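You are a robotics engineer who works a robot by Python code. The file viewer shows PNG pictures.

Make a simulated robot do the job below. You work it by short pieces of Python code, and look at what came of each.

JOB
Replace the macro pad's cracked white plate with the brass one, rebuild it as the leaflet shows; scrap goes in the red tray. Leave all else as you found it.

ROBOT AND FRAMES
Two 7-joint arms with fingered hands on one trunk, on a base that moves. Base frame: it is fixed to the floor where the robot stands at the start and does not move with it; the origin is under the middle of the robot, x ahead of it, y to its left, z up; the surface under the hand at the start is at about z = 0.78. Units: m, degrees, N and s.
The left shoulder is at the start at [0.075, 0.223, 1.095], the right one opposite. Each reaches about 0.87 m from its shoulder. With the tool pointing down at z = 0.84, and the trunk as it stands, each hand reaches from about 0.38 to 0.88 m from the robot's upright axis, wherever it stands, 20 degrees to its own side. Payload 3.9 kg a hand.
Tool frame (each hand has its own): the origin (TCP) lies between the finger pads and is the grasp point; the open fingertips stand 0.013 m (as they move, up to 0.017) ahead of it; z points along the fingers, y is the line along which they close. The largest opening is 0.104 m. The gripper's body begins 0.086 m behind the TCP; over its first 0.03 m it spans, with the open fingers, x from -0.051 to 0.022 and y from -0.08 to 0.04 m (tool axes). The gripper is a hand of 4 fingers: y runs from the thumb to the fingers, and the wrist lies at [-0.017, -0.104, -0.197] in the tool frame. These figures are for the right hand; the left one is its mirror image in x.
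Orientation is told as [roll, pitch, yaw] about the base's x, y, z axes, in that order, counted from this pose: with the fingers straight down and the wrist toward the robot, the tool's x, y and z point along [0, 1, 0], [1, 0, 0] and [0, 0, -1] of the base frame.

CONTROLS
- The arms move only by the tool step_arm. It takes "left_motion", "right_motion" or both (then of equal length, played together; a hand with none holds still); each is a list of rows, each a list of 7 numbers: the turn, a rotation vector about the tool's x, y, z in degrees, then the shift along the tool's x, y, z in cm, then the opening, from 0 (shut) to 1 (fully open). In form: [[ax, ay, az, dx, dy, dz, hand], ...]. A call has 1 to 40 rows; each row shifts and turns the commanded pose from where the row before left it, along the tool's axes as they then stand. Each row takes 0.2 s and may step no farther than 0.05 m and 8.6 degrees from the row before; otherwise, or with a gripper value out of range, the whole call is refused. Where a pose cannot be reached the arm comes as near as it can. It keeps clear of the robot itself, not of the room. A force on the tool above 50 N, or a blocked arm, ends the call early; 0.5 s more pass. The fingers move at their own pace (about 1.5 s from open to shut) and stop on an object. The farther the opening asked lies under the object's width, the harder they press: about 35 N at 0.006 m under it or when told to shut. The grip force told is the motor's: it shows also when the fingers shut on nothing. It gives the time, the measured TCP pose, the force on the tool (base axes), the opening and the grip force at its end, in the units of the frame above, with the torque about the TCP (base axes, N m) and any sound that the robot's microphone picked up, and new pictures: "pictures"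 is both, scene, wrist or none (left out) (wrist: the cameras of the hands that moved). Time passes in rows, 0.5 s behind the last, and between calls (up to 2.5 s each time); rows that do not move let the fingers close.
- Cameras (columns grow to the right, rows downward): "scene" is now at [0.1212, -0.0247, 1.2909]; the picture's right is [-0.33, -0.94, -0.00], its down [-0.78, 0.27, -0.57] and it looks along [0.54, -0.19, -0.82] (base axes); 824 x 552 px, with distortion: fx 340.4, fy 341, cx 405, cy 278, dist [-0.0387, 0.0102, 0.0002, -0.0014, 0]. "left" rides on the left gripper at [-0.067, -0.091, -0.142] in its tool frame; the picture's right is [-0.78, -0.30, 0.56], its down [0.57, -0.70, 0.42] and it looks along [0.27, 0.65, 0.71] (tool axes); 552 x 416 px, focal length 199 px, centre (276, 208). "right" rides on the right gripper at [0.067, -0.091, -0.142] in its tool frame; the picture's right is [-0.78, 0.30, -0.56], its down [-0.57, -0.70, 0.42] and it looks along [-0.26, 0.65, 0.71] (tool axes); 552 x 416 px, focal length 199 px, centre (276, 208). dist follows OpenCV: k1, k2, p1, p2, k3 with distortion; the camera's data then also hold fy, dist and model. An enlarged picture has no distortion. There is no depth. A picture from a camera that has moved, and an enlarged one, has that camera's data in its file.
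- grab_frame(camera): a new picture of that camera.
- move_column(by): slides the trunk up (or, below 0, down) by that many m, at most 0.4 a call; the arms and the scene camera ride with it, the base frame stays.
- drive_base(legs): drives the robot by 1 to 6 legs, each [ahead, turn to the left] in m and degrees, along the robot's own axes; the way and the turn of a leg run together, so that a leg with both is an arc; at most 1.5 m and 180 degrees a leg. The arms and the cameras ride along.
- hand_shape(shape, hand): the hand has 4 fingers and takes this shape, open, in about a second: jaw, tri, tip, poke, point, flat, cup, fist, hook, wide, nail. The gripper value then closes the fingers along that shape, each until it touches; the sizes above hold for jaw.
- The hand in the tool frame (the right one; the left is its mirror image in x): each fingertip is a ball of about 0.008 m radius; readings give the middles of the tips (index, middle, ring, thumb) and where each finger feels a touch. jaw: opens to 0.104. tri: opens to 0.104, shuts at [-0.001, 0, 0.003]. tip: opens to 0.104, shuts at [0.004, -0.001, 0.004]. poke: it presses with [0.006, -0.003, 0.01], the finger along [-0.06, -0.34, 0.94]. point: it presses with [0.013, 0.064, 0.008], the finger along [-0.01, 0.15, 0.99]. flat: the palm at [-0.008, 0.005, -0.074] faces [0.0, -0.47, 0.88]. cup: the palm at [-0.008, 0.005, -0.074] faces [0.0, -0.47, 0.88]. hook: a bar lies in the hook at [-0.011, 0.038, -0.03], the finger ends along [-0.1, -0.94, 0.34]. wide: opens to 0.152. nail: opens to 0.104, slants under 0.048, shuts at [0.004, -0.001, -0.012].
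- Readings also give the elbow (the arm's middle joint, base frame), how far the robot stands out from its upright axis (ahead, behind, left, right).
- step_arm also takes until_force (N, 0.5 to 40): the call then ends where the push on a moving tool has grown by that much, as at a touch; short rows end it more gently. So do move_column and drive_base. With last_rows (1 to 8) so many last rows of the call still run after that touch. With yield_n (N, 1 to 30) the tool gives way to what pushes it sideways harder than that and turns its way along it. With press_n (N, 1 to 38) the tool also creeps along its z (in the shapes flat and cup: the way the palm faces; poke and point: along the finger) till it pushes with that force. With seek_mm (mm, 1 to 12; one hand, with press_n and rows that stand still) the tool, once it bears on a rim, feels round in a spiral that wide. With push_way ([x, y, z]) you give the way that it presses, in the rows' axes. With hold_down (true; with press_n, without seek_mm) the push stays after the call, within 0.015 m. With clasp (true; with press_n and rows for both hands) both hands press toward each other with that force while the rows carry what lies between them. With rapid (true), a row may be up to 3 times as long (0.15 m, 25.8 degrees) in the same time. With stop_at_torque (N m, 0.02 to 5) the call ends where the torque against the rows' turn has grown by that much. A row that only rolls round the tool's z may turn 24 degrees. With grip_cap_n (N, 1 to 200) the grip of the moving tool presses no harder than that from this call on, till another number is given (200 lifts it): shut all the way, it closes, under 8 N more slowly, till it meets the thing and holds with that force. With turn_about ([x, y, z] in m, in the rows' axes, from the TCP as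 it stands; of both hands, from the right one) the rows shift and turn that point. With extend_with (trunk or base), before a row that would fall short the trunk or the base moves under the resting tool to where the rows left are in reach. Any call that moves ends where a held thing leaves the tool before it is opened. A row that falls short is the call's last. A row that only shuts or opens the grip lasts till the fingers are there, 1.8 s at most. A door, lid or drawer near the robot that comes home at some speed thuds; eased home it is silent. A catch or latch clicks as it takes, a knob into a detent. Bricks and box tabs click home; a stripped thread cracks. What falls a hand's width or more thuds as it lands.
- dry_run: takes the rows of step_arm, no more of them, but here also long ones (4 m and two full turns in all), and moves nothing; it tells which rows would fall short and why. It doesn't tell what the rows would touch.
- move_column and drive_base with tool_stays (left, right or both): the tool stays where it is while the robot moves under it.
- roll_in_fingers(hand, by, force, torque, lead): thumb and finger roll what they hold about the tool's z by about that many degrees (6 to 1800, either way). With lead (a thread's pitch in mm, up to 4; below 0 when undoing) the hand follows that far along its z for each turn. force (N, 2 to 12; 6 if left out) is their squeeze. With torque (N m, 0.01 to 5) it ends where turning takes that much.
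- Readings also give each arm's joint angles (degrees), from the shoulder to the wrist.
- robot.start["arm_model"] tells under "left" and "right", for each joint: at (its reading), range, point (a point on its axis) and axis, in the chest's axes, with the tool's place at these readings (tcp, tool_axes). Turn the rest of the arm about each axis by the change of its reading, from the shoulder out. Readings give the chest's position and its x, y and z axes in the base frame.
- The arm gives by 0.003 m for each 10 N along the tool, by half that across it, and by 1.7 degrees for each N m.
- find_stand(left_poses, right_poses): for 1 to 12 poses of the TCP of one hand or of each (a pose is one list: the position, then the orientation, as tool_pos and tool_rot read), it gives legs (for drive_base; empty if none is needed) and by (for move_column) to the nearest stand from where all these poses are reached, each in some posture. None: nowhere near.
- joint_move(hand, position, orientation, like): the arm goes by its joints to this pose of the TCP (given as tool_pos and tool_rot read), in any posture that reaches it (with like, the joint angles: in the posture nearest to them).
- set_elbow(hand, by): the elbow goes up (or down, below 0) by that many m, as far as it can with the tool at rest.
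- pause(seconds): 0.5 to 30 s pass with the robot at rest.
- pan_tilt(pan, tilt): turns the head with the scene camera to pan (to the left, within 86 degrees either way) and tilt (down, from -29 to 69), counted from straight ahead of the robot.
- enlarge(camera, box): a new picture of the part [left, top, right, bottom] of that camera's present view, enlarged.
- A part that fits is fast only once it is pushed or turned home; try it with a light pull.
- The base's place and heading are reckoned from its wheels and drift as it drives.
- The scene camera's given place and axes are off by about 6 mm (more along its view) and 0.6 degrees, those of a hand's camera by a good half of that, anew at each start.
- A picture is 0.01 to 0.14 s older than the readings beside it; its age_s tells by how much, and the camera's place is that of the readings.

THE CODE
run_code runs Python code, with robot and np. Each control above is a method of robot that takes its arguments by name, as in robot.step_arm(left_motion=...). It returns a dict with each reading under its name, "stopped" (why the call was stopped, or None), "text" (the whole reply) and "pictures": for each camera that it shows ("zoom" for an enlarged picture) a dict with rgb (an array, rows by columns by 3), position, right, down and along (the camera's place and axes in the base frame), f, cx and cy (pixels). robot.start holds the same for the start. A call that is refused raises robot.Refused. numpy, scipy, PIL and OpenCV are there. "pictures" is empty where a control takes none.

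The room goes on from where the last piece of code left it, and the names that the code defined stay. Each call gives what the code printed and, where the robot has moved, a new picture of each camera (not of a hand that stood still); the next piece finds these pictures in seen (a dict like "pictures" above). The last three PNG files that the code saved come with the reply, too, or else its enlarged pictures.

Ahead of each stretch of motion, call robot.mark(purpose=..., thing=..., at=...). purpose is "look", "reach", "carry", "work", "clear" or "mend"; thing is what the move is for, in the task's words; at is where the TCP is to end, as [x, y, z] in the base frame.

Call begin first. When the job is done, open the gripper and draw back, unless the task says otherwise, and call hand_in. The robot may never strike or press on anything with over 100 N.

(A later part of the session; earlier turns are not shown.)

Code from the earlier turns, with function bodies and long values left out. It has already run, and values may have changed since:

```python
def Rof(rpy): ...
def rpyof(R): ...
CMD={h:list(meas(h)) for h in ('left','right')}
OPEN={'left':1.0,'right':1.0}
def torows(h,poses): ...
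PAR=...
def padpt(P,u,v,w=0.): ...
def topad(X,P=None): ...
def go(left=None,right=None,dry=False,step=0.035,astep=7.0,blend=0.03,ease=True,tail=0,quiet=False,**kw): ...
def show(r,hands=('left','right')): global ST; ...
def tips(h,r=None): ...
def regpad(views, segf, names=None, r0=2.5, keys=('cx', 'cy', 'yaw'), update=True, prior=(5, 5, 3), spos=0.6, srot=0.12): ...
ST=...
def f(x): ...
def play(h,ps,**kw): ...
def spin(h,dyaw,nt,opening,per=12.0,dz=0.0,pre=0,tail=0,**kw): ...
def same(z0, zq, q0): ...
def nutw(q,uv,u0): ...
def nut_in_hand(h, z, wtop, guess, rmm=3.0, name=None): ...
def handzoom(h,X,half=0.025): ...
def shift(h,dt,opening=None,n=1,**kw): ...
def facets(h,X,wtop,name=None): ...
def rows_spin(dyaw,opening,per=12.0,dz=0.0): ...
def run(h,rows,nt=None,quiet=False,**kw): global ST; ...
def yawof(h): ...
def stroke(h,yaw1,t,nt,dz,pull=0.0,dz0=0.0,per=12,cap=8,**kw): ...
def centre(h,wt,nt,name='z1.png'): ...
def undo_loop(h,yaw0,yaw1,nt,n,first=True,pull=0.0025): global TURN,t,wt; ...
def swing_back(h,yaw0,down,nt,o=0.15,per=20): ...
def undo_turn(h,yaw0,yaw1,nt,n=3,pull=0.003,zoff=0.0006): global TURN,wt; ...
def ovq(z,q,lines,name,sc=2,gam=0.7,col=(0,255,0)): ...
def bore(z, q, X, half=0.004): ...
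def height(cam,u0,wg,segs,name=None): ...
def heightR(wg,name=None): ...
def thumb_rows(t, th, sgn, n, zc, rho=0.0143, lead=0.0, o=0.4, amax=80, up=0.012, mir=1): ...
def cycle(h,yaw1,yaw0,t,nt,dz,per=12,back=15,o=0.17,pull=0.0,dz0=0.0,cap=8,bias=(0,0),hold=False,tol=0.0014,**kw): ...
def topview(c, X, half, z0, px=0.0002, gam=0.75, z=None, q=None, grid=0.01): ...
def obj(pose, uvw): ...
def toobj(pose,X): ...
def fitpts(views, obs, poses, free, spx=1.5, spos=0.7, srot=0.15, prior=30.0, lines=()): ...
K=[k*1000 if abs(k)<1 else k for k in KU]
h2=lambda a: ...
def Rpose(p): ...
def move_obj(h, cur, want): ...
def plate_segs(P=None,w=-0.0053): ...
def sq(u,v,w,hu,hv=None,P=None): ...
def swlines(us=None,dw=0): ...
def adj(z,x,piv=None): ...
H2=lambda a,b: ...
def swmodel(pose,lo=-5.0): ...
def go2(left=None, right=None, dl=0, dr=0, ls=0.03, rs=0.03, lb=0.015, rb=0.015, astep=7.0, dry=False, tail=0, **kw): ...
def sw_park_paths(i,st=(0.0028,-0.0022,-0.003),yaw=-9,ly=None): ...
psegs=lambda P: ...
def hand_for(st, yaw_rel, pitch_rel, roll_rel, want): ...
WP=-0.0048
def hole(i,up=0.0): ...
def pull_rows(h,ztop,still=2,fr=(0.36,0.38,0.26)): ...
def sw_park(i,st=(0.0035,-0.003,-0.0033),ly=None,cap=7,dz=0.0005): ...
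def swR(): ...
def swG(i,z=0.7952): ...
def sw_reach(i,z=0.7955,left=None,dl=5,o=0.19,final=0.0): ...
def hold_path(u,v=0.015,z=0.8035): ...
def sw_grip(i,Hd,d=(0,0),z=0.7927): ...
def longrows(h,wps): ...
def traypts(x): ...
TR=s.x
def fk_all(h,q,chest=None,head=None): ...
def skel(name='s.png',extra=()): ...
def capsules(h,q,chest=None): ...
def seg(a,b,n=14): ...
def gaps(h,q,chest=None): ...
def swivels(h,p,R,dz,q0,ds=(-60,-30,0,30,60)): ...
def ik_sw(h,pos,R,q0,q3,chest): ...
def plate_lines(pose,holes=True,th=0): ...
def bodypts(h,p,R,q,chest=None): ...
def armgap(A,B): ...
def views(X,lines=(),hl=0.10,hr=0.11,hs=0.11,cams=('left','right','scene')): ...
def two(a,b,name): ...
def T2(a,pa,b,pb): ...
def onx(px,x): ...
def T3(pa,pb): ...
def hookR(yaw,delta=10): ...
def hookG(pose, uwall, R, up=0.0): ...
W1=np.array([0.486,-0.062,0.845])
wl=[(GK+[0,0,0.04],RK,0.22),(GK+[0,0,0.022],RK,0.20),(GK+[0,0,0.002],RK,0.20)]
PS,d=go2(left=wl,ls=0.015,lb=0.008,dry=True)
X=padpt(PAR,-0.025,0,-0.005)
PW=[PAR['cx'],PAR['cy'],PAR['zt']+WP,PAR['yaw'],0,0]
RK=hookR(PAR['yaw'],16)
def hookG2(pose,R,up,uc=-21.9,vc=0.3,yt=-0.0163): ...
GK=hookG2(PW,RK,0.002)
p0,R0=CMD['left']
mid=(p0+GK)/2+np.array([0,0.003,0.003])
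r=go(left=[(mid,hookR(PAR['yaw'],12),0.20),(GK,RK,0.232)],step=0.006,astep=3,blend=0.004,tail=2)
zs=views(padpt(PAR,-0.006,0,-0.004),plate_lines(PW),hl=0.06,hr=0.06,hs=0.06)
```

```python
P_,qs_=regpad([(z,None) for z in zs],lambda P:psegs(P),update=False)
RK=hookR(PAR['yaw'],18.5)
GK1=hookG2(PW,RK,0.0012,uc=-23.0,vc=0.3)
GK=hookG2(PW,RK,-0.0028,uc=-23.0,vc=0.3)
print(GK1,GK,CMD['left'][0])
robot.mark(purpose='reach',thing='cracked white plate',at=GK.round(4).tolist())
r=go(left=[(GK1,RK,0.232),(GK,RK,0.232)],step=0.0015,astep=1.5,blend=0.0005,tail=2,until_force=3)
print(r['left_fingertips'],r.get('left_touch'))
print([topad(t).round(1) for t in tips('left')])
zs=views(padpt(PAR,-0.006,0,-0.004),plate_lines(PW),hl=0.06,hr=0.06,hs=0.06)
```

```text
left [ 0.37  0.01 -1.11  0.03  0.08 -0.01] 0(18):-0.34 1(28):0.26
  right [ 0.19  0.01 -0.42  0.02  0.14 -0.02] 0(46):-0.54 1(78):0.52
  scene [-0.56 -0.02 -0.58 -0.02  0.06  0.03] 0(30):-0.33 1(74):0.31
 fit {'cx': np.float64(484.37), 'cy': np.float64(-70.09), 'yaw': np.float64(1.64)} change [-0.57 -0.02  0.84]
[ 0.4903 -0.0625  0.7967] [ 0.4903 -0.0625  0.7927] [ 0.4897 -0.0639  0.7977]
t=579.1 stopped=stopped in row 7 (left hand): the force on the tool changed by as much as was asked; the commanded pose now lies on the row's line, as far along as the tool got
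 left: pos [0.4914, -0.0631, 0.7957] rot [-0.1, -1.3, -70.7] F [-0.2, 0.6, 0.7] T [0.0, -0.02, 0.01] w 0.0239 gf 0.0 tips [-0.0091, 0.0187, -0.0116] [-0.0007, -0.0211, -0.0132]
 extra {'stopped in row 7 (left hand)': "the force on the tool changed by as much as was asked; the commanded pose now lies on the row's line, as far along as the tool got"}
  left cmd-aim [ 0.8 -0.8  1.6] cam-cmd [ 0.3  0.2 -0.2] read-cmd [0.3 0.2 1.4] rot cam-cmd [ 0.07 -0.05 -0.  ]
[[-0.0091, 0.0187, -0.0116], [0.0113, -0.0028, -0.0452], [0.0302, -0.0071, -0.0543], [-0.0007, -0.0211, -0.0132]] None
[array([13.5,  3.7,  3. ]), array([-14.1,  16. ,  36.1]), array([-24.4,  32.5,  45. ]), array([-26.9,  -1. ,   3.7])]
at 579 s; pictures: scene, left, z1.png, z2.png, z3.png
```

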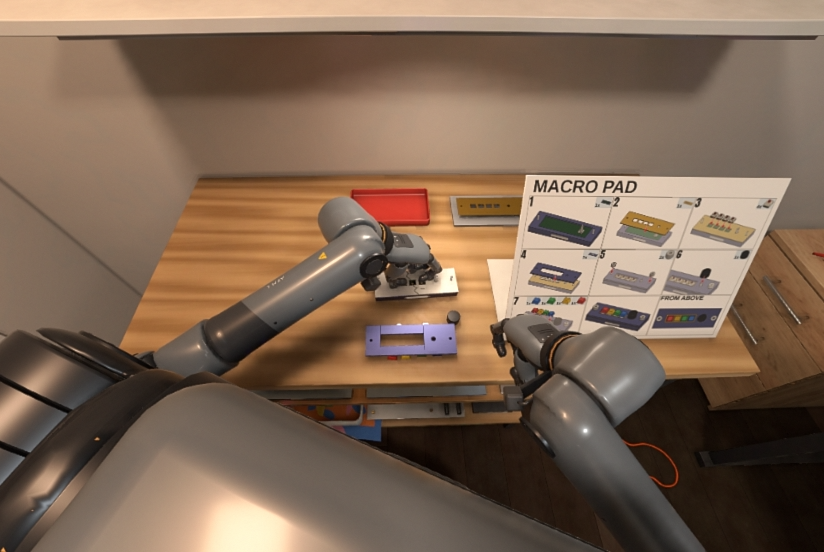

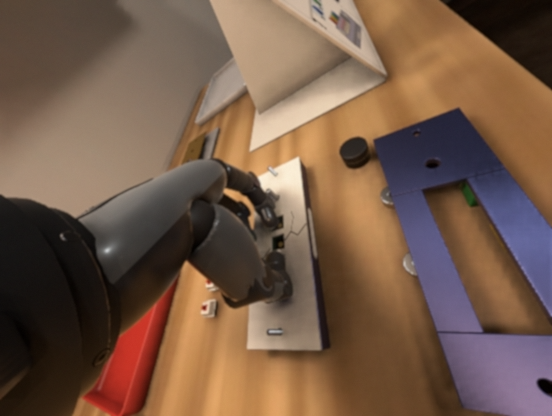

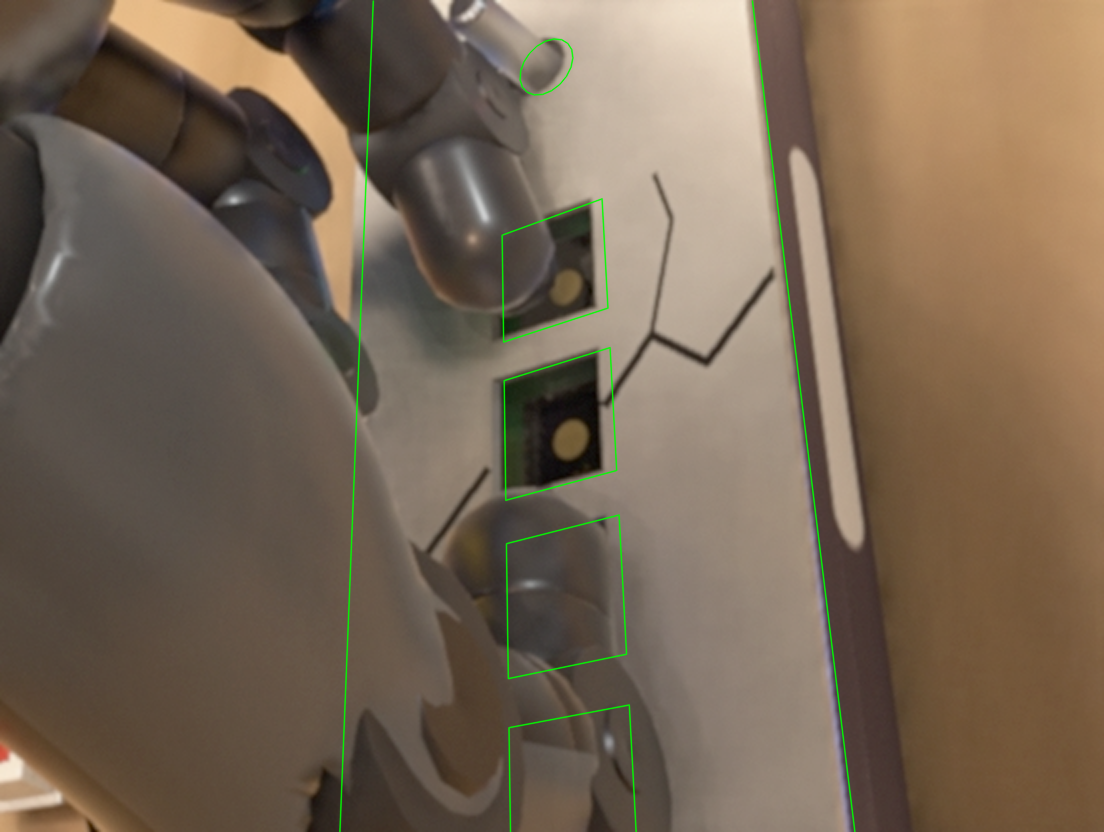

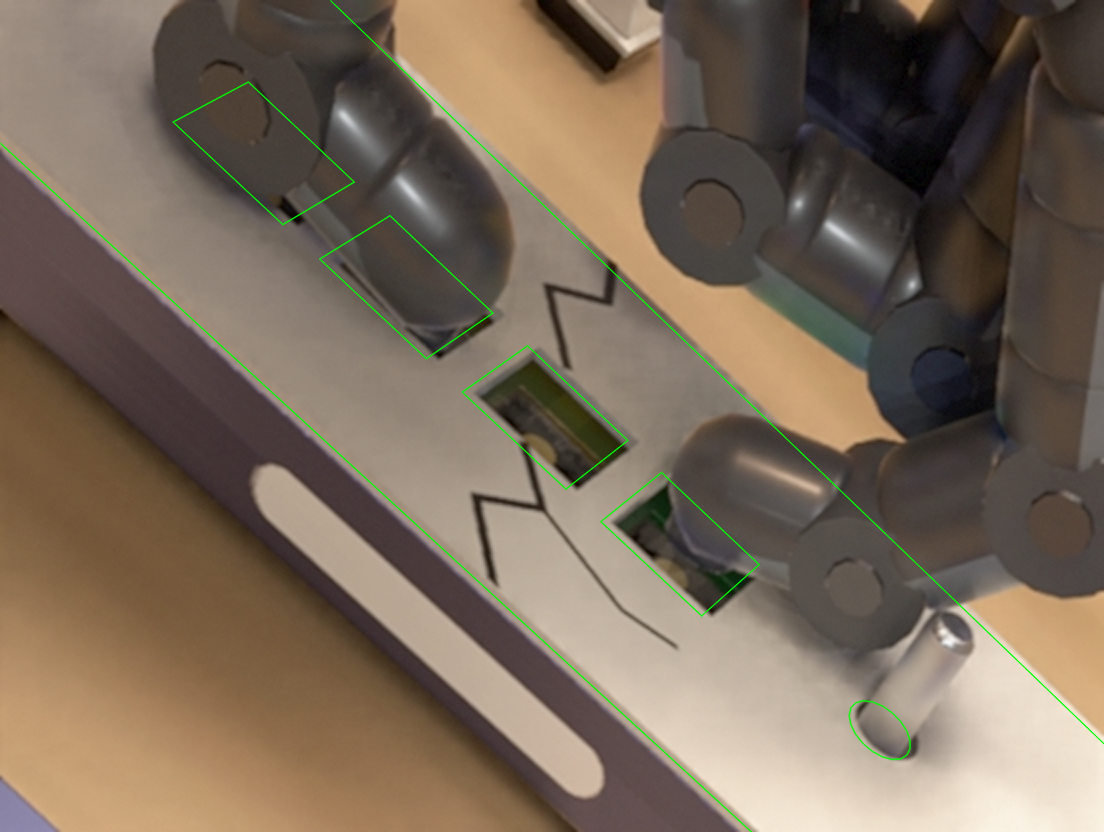

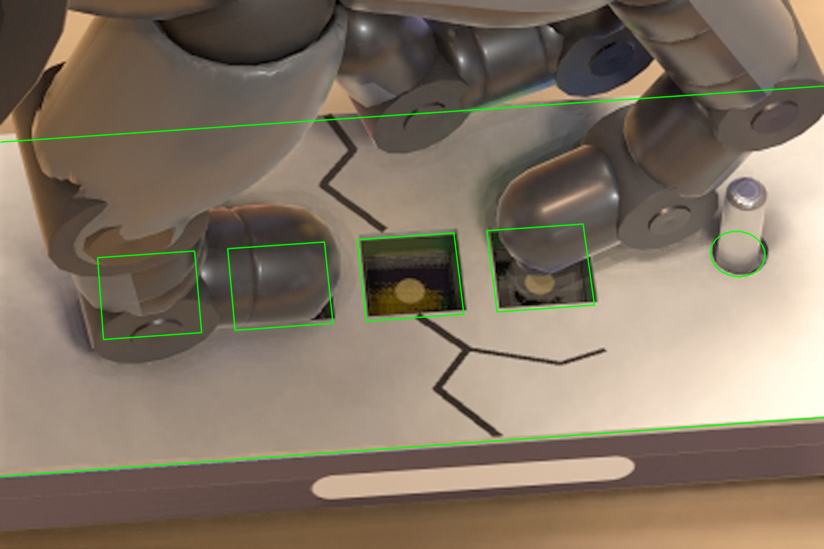

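```python
RK=hookR(PAR['yaw'],17)
GK=hookG2(PW,RK,-0.0012,uc=-22.8,vc=1.0)
print(GK,CMD['left'][0])
p,R=CMD['left']
rows=torows('left',[(GK,RK,0.232)]+[(GK,RK,0.232)]*5)
r=run('left',rows,press_n=3,push_way=(R.T@np.array([0,0,-1.])).tolist())
print(CMD['left'][0],r['left_fingertips'],r.get('left_touch'))
print([topad(t).round(1) for t in tips('left')])
zs=views(padpt(PAR,-0.006,0,-0.004),[],hl=0.05,hr=0.045,hs=0.05)
```

```text
[ 0.4906 -0.0628  0.7943] [ 0.4911 -0.0633  0.7943]
t=580.4 stopped=None
 left: pos [0.4916, -0.0631, 0.7957] rot [-0.2, -1.6, -72.0] F [-0.4, 0.8, 2.4] T [-0.05, 0.02, 0.01] w 0.023 gf 0.0 tips [-0.0088, 0.0182, -0.012] [0.0, -0.0202, -0.0129]
 extra {'left_mean force': [1.16, 0.04, 2.98], 'left_touch': [[-0.004, 0.0177, -0.0053], None, None, None], 'right_mean force': [-0.06, 0.12, -0.11]}
[ 0.4905 -0.0627  0.7926] [[-0.0088, 0.0182, -0.012], [0.0113, -0.0028, -0.0452], [0.0302, -0.0071, -0.0543], [0.0, -0.0202, -0.0129]] [[-0.004, 0.0177, -0.0053], None, None, None]
[array([12.5,  3.4,  3.6]), array([-14.4,  16.2,  36.2]), array([-24.4,  33. ,  45.1]), array([-26.8,   0.4,   3.4])]
at 580 s; pictures: scene, z1.png, z2.png, z3.png
```

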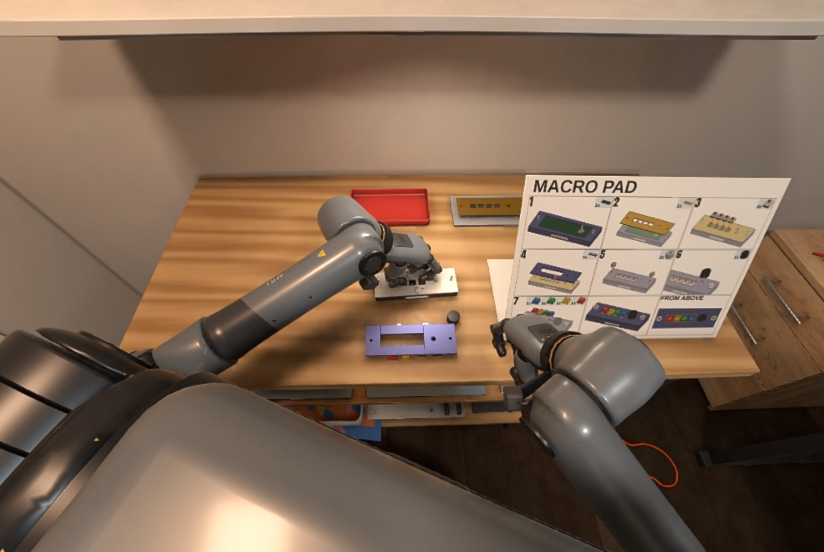

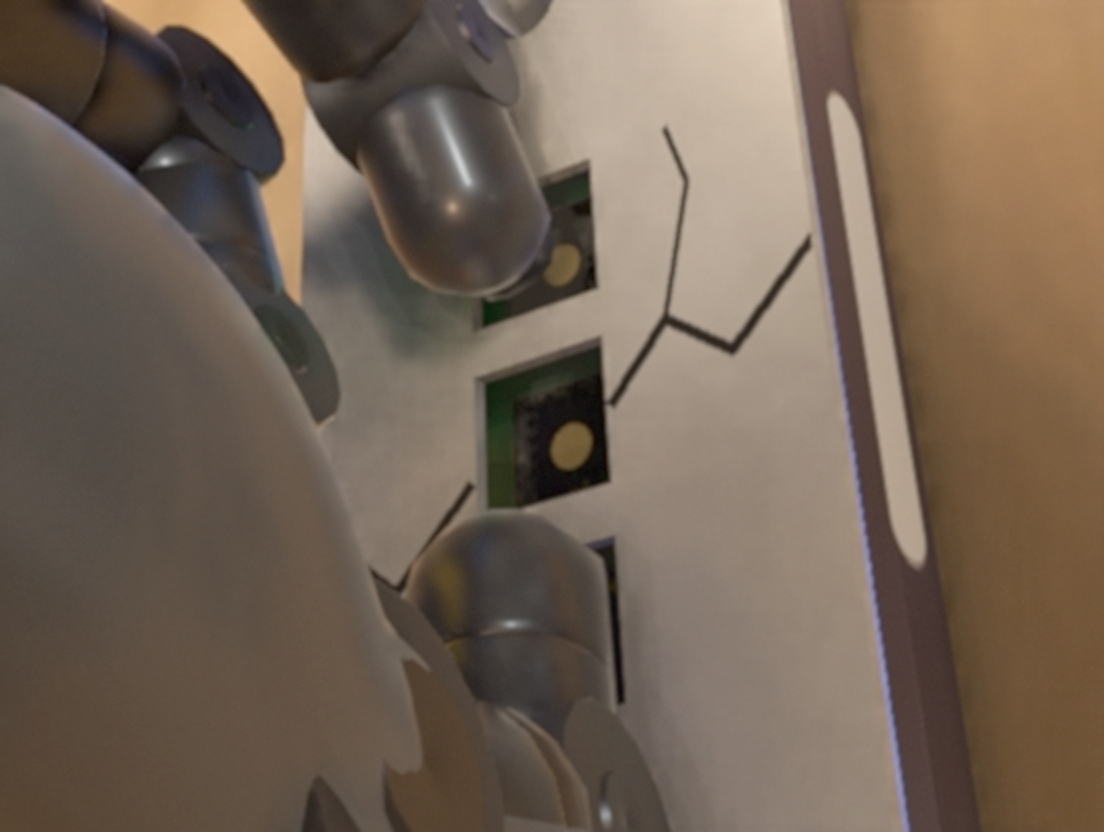

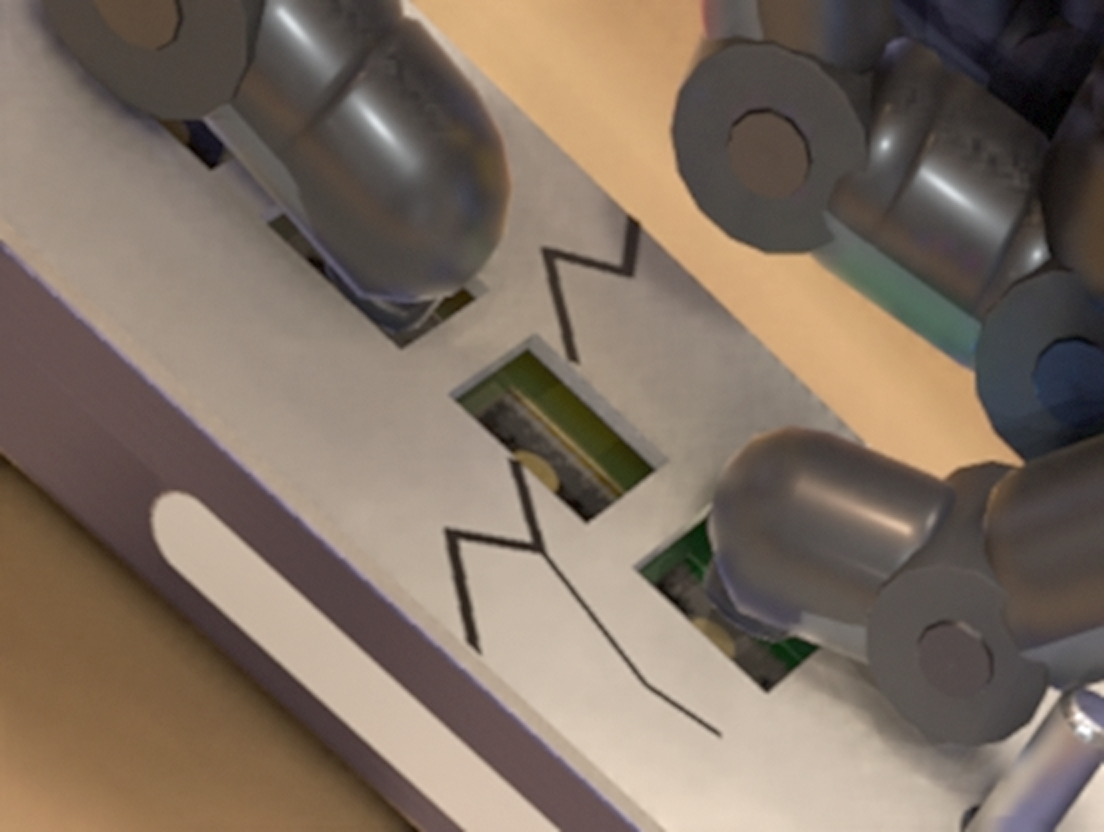

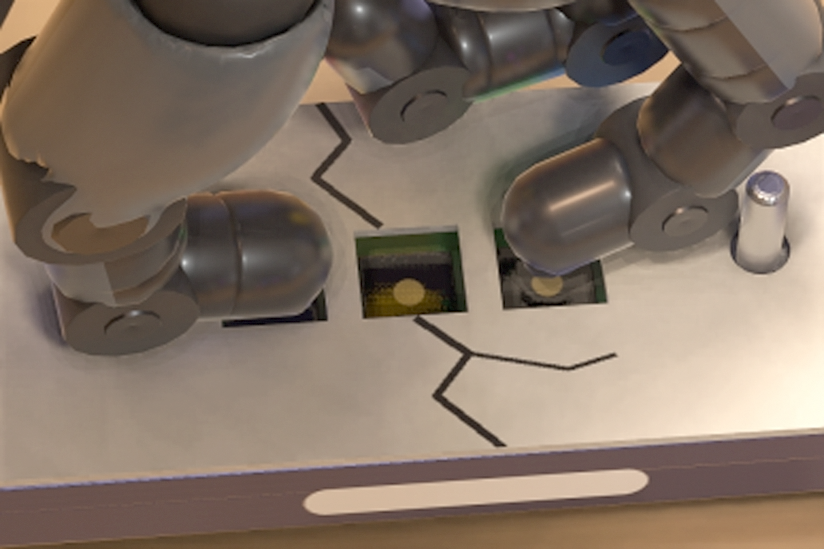

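```python
p,R=CMD['left']
T0=p+R@np.array([0,-0.0155,-0.0035])
RK=hookR(PAR['yaw'],15.5);G=T0-RK@np.array([0,-0.0155,-0.0035])
rows=torows('left',[(p,R,0.20),(G,RK,0.20),(G,RK,0.20),(G,RK,0.20),(G,RK,0.20)])
r=run('left',rows,press_n=3,push_way=(R.T@np.array([0,0,-1.])).tolist())
print(CMD['left'][0],r['left_fingertips'],r.get('left_touch'))
print([topad(t).round(1) for t in tips('left')])
r=run('left',[[0,0,0,0,0,0,0.0]]*2,press_n=3,grip_cap_n=6,push_way=(CMD['left'][1].T@np.array([0,0,-1.])).tolist())
print(CMD['left'][0],r['left_fingertips'],r.get('left_touch'))
print([topad(t).round(1) for t in tips('left')])
zs=views(padpt(PAR,-0.006,0,-0.004),[],hl=0.05,hr=0.045,hs=0.05)
```

```text
t=581.9 stopped=None
 left: pos [0.4911, -0.0632, 0.7943] rot [-0.1, -1.3, -73.7] F [0.7, 1.5, 3.0] T [-0.05, 0.03, -0.02] w 0.0206 gf 1.5 tips [-0.0083, 0.0162, -0.0121] [-0.0009, -0.0189, -0.0137]
 extra {'left_mean force': [0.65, 0.57, 2.45], 'left_touch': [[-0.0033, 0.0122, -0.0049], None, None, [-0.004, -0.0174, -0.0059]], 'right_mean force': [0.0, -0.08, 0.15]}
[ 0.4901 -0.0626  0.7918] [[-0.0083, 0.0162, -0.0121], [0.011, -0.0031, -0.0505], [0.0302, -0.006, -0.0583], [-0.0009, -0.0189, -0.0137]] [[-0.0033, 0.0122, -0.0049], None, None, [-0.004, -0.0174, -0.0059]]
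[array([10.6,  2.9,  2.4]), array([-14. ,  16.2,  40.4]), array([-22.1,  33.9,  48.1]), array([-25.2,   0.7,   3.2])]
t=582.8 stopped=None
 left: pos [0.491, -0.0633, 0.7942] rot [-0.1, -1.3, -73.7] F [-0.2, 1.0, 4.7] T [0.06, 0.03, 0.01] w 0.0195 gf 5.9 tips [-0.0083, 0.0162, -0.0121] [-0.0001, -0.0171, -0.0128]
 extra {'left_mean force': [0.27, 0.37, 3.56], 'left_touch': [[-0.0033, 0.0108, -0.0054], None, None, [0.0, -0.0196, -0.0061]], 'right_mean force': [-0.2, 0.05, 0.09]}
[ 0.49   -0.0625  0.7919] [[-0.0083, 0.0162, -0.0121], [0.0113, -0.0028, -0.0537], [0.0301, -0.0074, -0.0623], [-0.0001, -0.0171, -0.0128]] [[-0.0033, 0.0108, -0.0054], None, None, [0.0, -0.0196, -0.0061]]
[array([10.7,  2.8,  2.3]), array([-13.7,  16.4,  43.5]), array([-23.4,  33.3,  51.9]), array([-23.6,   1.8,   2.3])]
at 583 s; pictures: scene, left, z1.png, z2.png, z3.png
```

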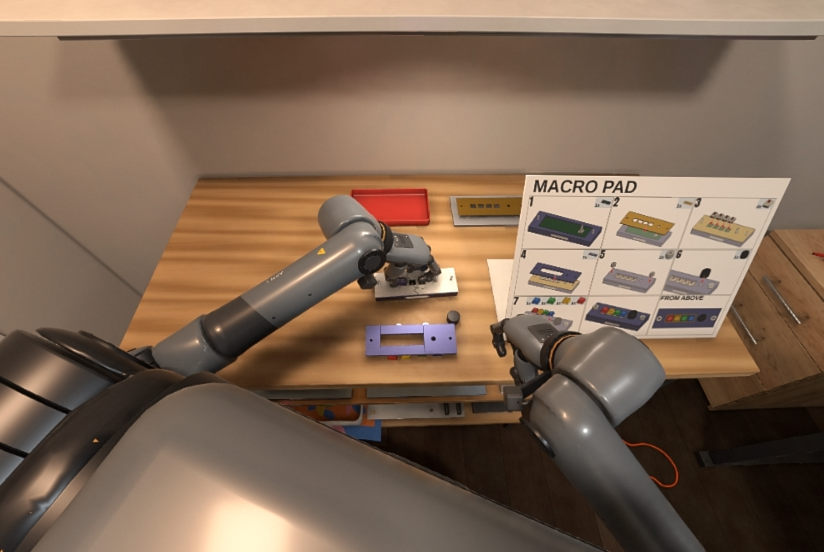

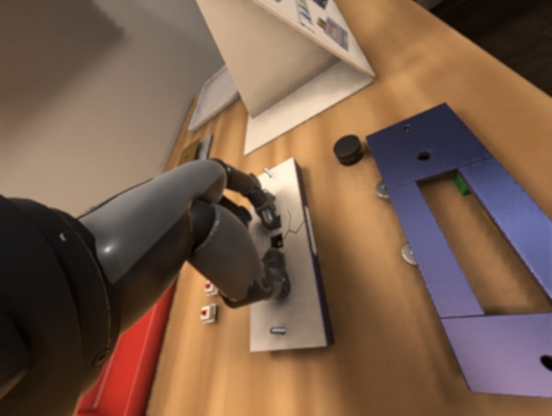

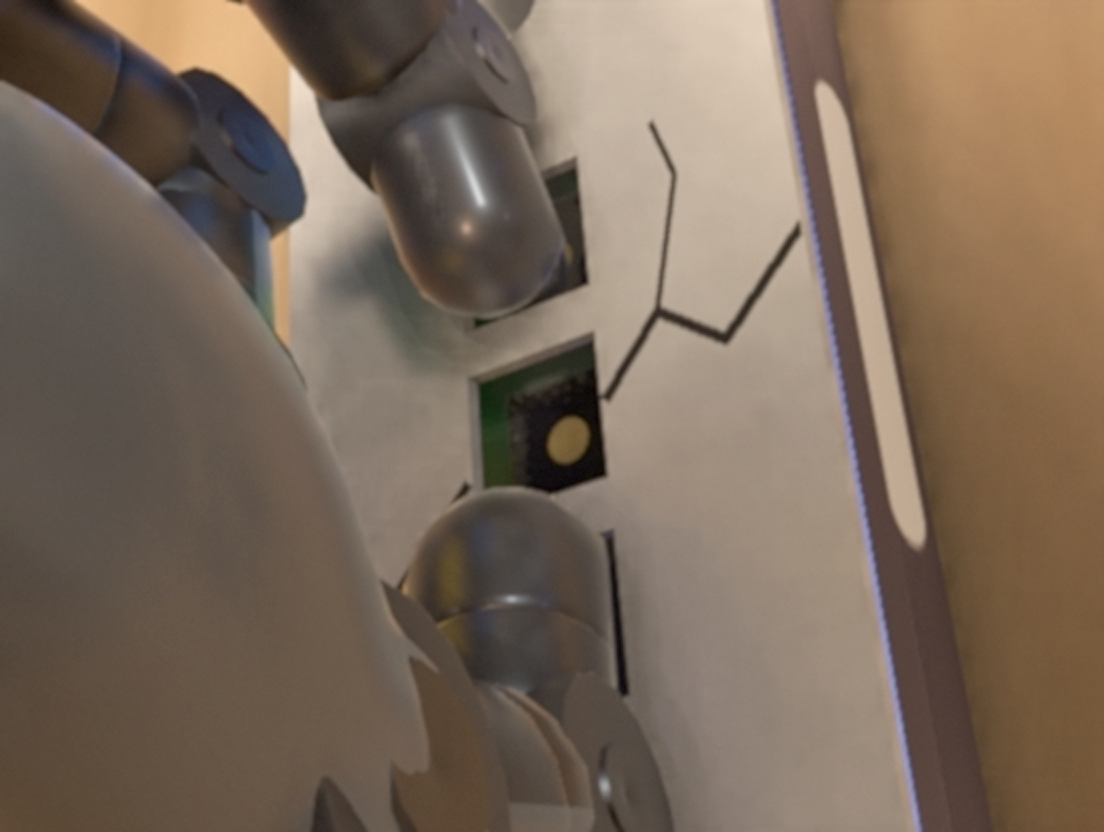

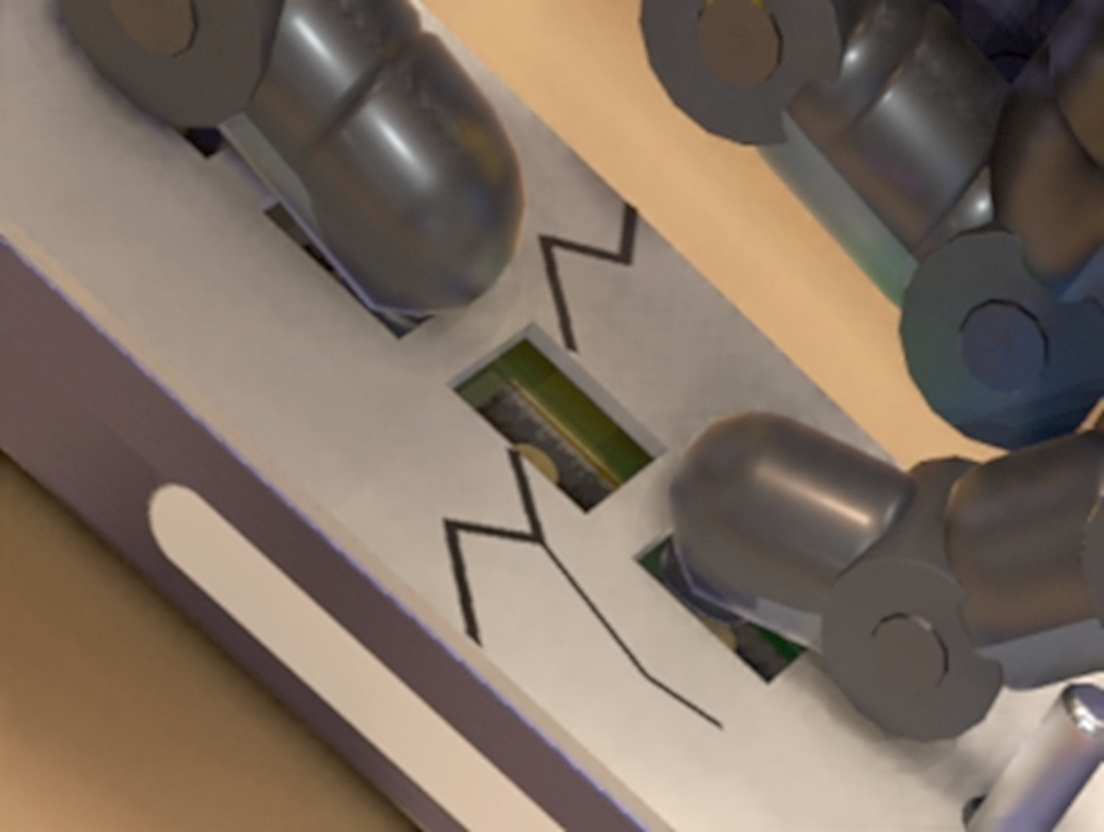

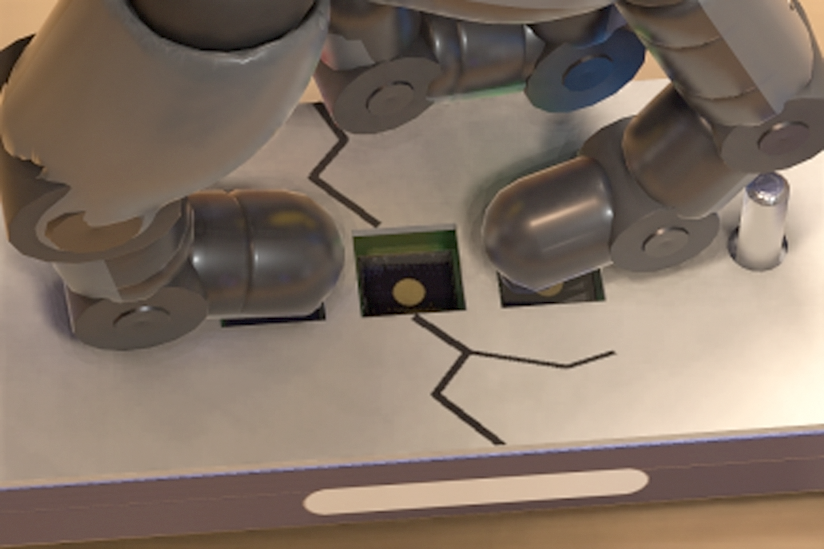

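```python
p,R=CMD['left']
GRIPW=(p.copy(),R.copy())
robot.mark(purpose='carry',thing='cracked white plate',at=(p+[0,0,0.027]).round(4).tolist())
zz=np.cumsum([1,1.5,2,2.5,3,4,4,4,3,2])/1000
r=run('left',torows('left',[(p+[0,0,z],R,0.0) for z in zz]),until_force=8)
print(CMD['left'][0],r['left_fingertips'],r.get('left_touch'))
PWc=list(PW);PWc[2]+=CMD['left'][0][2]-p[2]-0.001
zs=views(np.array(PWc[:3]),plate_lines(PWc),hl=0.13,hr=0.12,hs=0.11)
```

```text
t=585.2 stopped=None
 left: pos [0.4913, -0.0618, 0.8179] rot [-0.1, -1.2, -73.7] F [0.6, 0.1, 0.2] T [-0.04, -0.01, 0.03] w 0.0194 gf 2.7 tips [-0.0083, 0.0162, -0.0121] [-0.0001, -0.0171, -0.0128]
 extra {'left_touch': [[-0.0027, 0.0107, -0.0049], None, None, [-0.0005, -0.0158, -0.0048]]}
[ 0.49   -0.0622  0.8187] [[-0.0083, 0.0162, -0.0121], [0.011, -0.0024, -0.0521], [0.0303, -0.0052, -0.0604], [-0.0001, -0.0171, -0.0128]] [[-0.0027, 0.0107, -0.0049], None, None, [-0.0005, -0.0158, -0.0048]]
at 585 s; pictures: scene, left, z1.png, z2.png, z3.png
```

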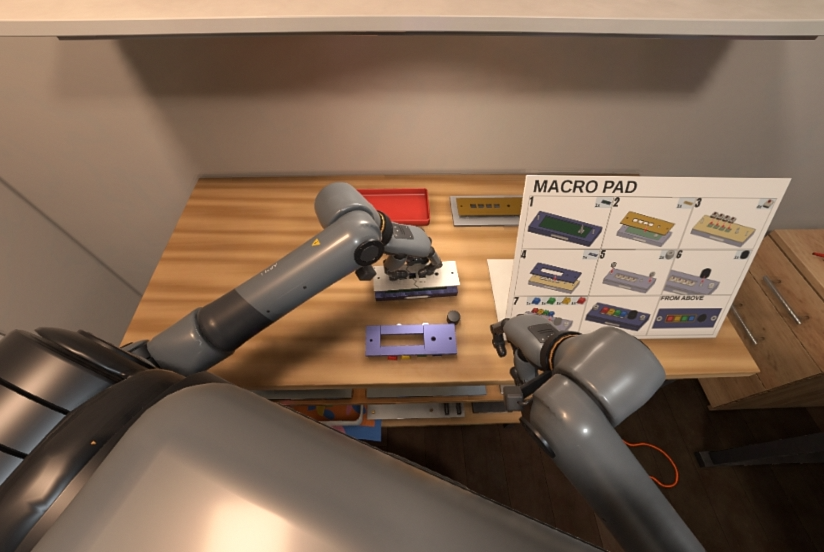

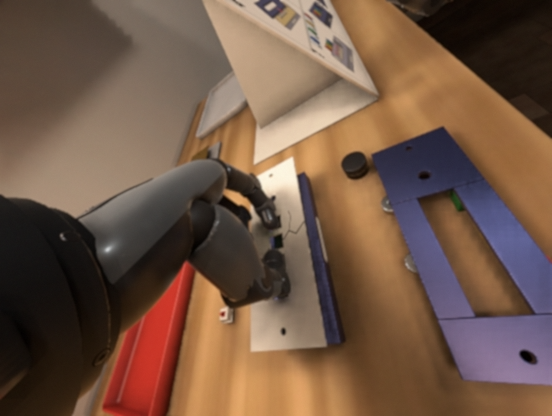

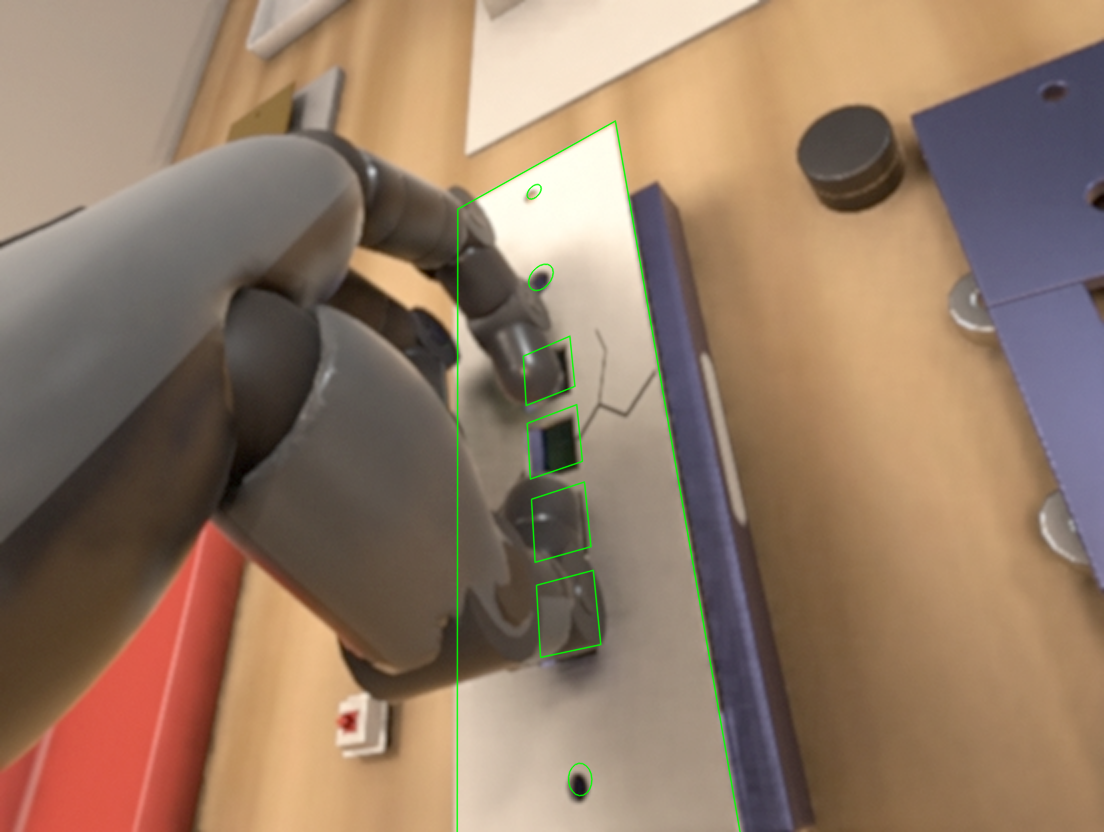

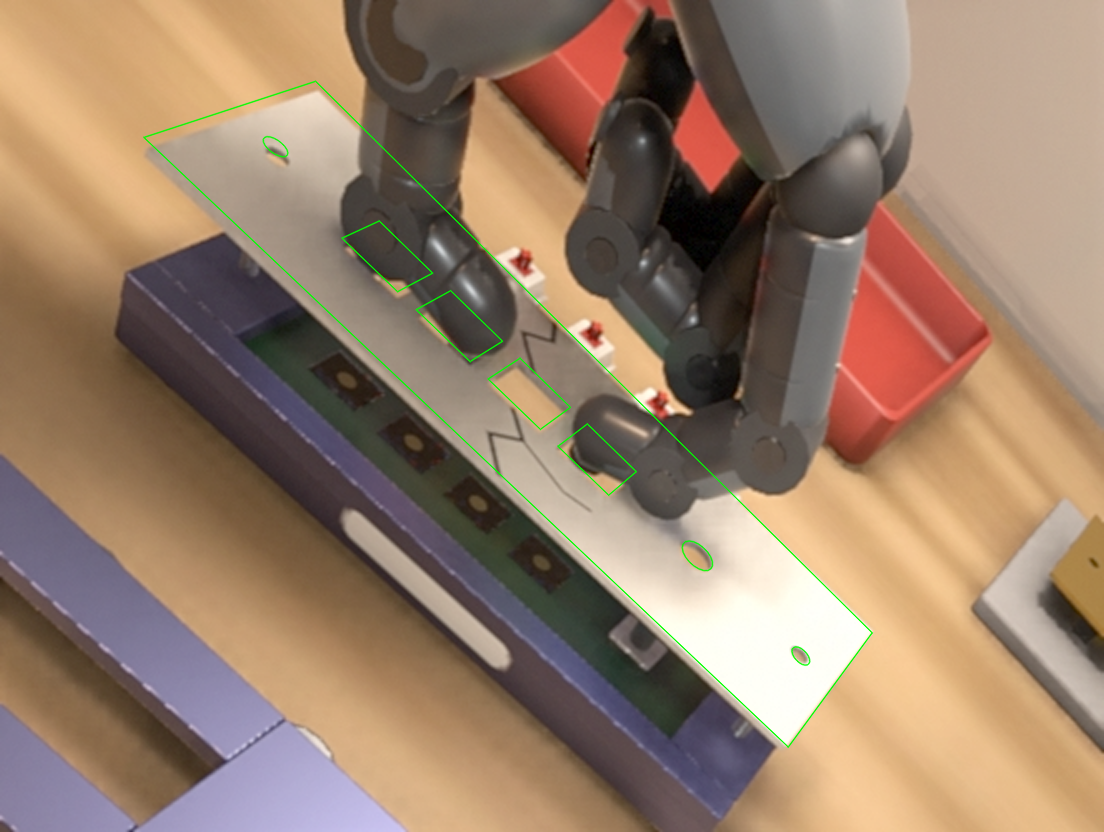

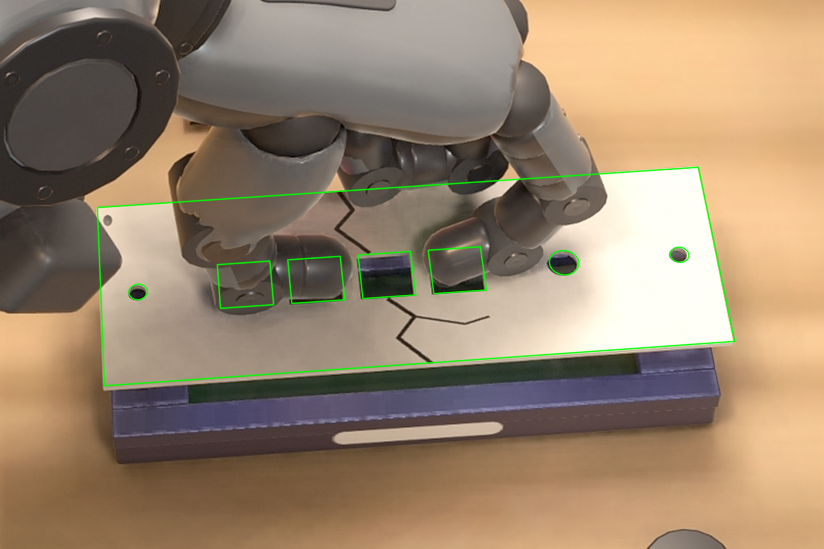

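```python
print(TR)
TP=[0.712,-0.0271,0.786,-2.8,0,0]
def rect(pose,a,b,w=0): return obj(pose,np.array([[-a,-b,w],[a,-b,w],[a,b,w],[-a,b,w],[-a,-b,w]])/1000)
T0=[0.712,-0.0271,0.78,-2.8,0,0]
L=[rect(T0,94.7,54.8,20.6)]+plate_lines(TP)
zs=views(np.array([0.712,-0.0271,0.79]),L,hl=0.16,hr=0.16,hs=0.14)
def at(pose,z): q=list(pose);q[2]=z;return q
pA,RA=move_obj('left',PWc,at(TP,0.832));pB,RB=move_obj('left',PWc,at(TP,0.790))
p,R=CMD['left']
W=[(p+[0.02,0.003,0.012],R,0.0),(pA,RA,0.0),(pB,RB,0.0)]
go(left=W,dry=True,step=0.025,blend=0.015)
print(pB,rpyof(RB))
```

```text
[ 0.712  -0.0271 -2.8165  0.0947  0.0548  0.0206]
13 every row is in reach
[ 0.7176 -0.0195  0.7838] [  0.0029  -1.1597 -77.3235]
at 585 s; pictures: scene, z1.png, z2.png, z3.png
```

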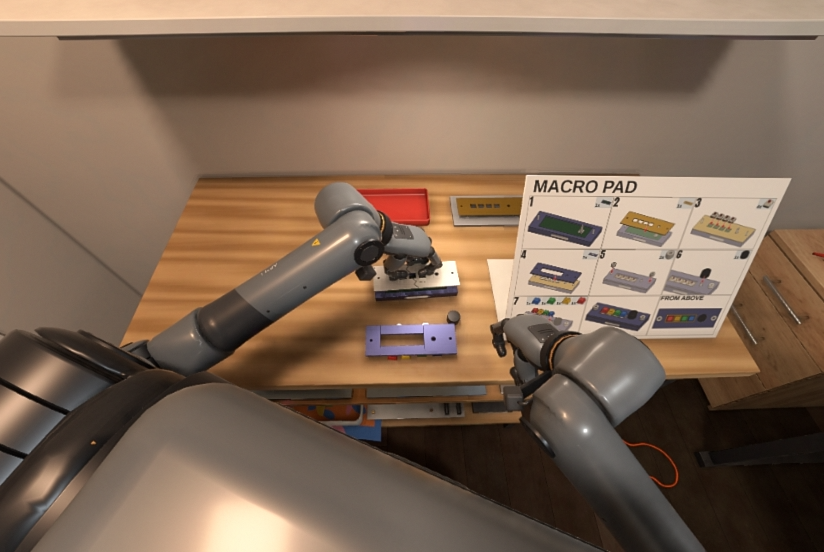

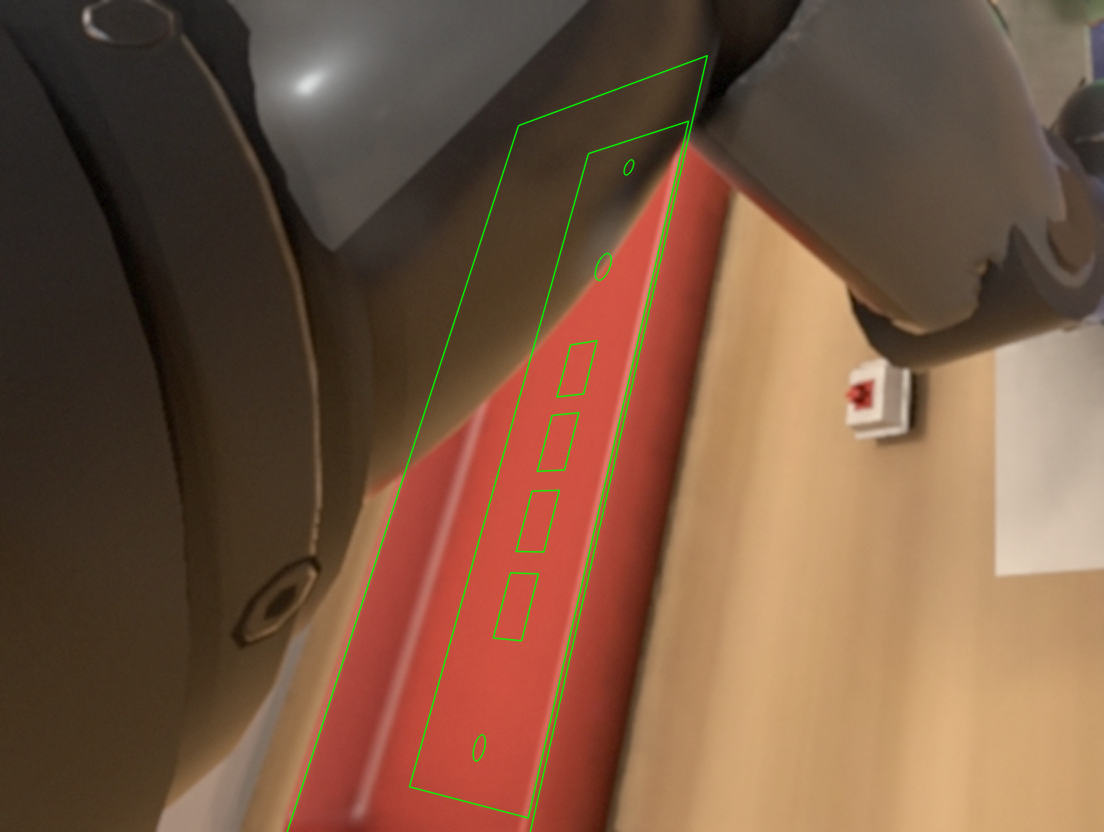

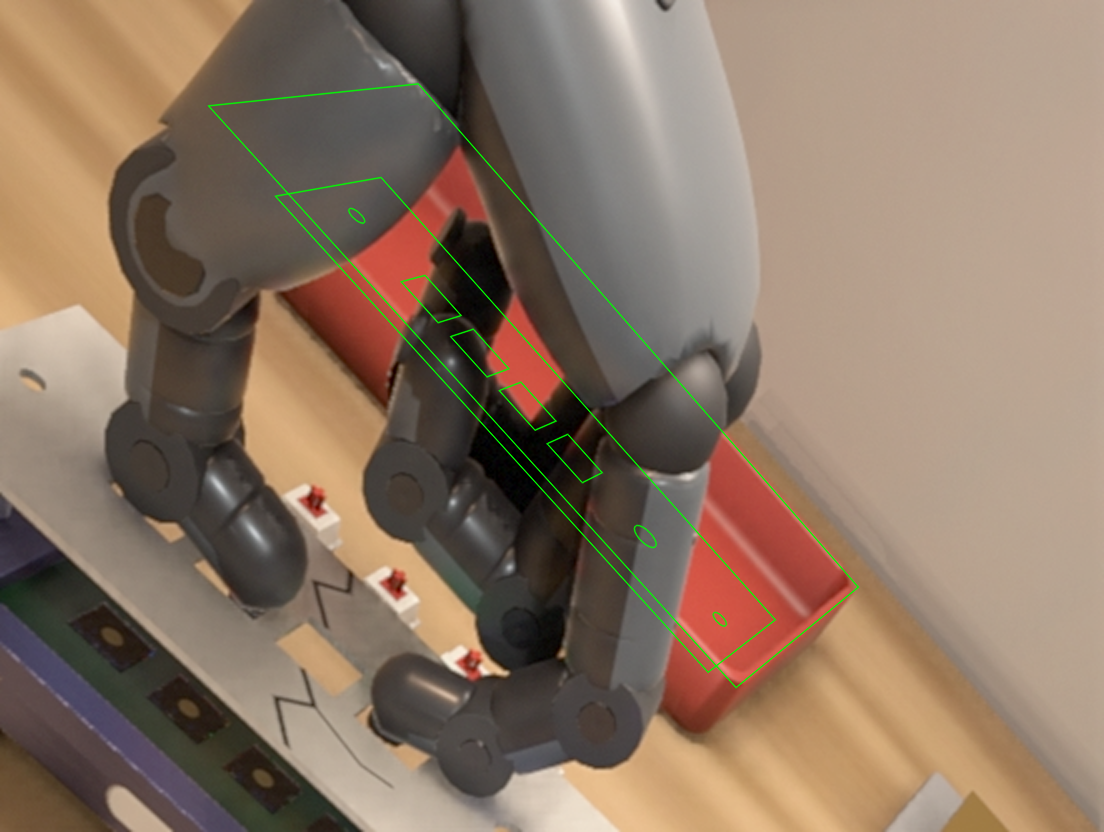

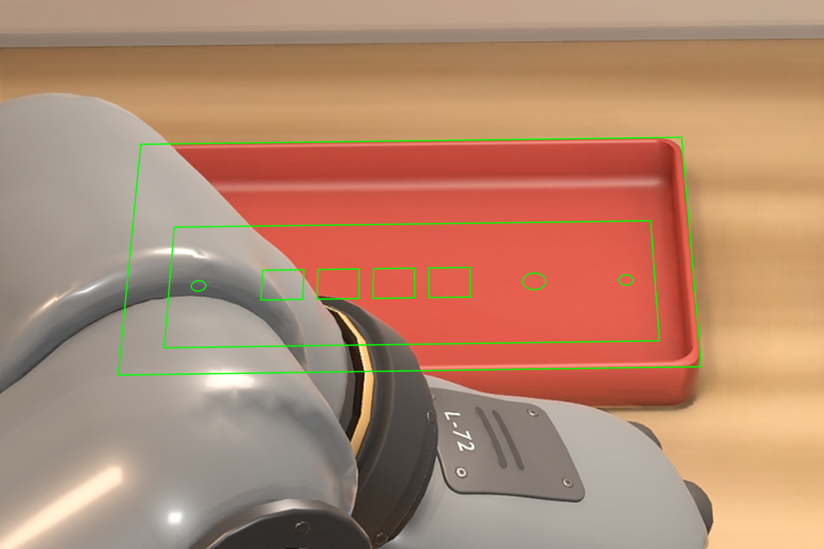

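```python
robot.mark(purpose='carry',thing='cracked white plate to the red tray',at=(pB-[0,0,0.004]).round(4).tolist())
r=go(left=W,step=0.02,blend=0.015)
print(r['left_fingertips'],r.get('left_touch'))
p,R=CMD['left']
if r['stopped'] is None and r.get('left_touch') and r['left_touch'][0] is not None:
    r=run('left',torows('left',[(p-[0,0,z/1000],R,0.0) for z in (1.5,3,4,5,6,7,8)]),until_force=2)
print(CMD['left'][0])
zs=views(np.array([0.712,-0.0271,0.79]),plate_lines(TP),hl=0.14,hr=0.16,hs=0.14)
```

```text
t=588.9 stopped=None
 left: pos [0.7188, -0.0202, 0.7841] rot [0.2, -1.4, -77.2] F [0.5, -0.2, -0.7] T [-0.01, -0.03, -0.02] w 0.0184 gf 2.7 tips [-0.0083, 0.0162, -0.0121] [-0.0007, -0.0184, -0.0131]
 extra {'left_touch': [[-0.0025, 0.0106, -0.0049], None, None, [-0.002, -0.0137, -0.0049]]}
  left cmd-aim [ 0.1 -0.4 -0.5] cam-cmd [ 2.  -0.5 -1.2] read-cmd [ 1.1 -0.3  0.8] rot cam-cmd [-0.11 -0.29  0.08]
[[-0.0083, 0.0162, -0.0121], [0.0107, -0.0043, -0.0529], [0.0303, -0.0052, -0.0604], [-0.0007, -0.0184, -0.0131]] [[-0.0025, 0.0106, -0.0049], None, None, [-0.002, -0.0137, -0.0049]]
t=590.5 stopped=stopped in row 5 (left hand): the force on the tool changed by as much as was asked; the commanded pose now lies on the row's line, as far along as the tool got
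 left: pos [0.7186, -0.0207, 0.7798] rot [0.2, -1.4, -77.2] F [-0.4, 1.3, 0.3] T [0.01, 0.0, -0.02] w 0.0188 gf 3.5 tips [-0.0083, 0.0162, -0.0121] [0.001, -0.0183, -0.0141]
 extra {'left_touch': [[-0.0021, 0.0105, -0.0048], None, None, [-0.0039, -0.0133, -0.0045]], 'stopped in row 5 (left hand)': "the force on the tool changed by as much as was asked; the commanded pose now lies on the row's line, as far along as the tool got"}
[ 0.7173 -0.02    0.7799]
at 590 s; pictures: scene, left, z1.png, z2.png, z3.png
```

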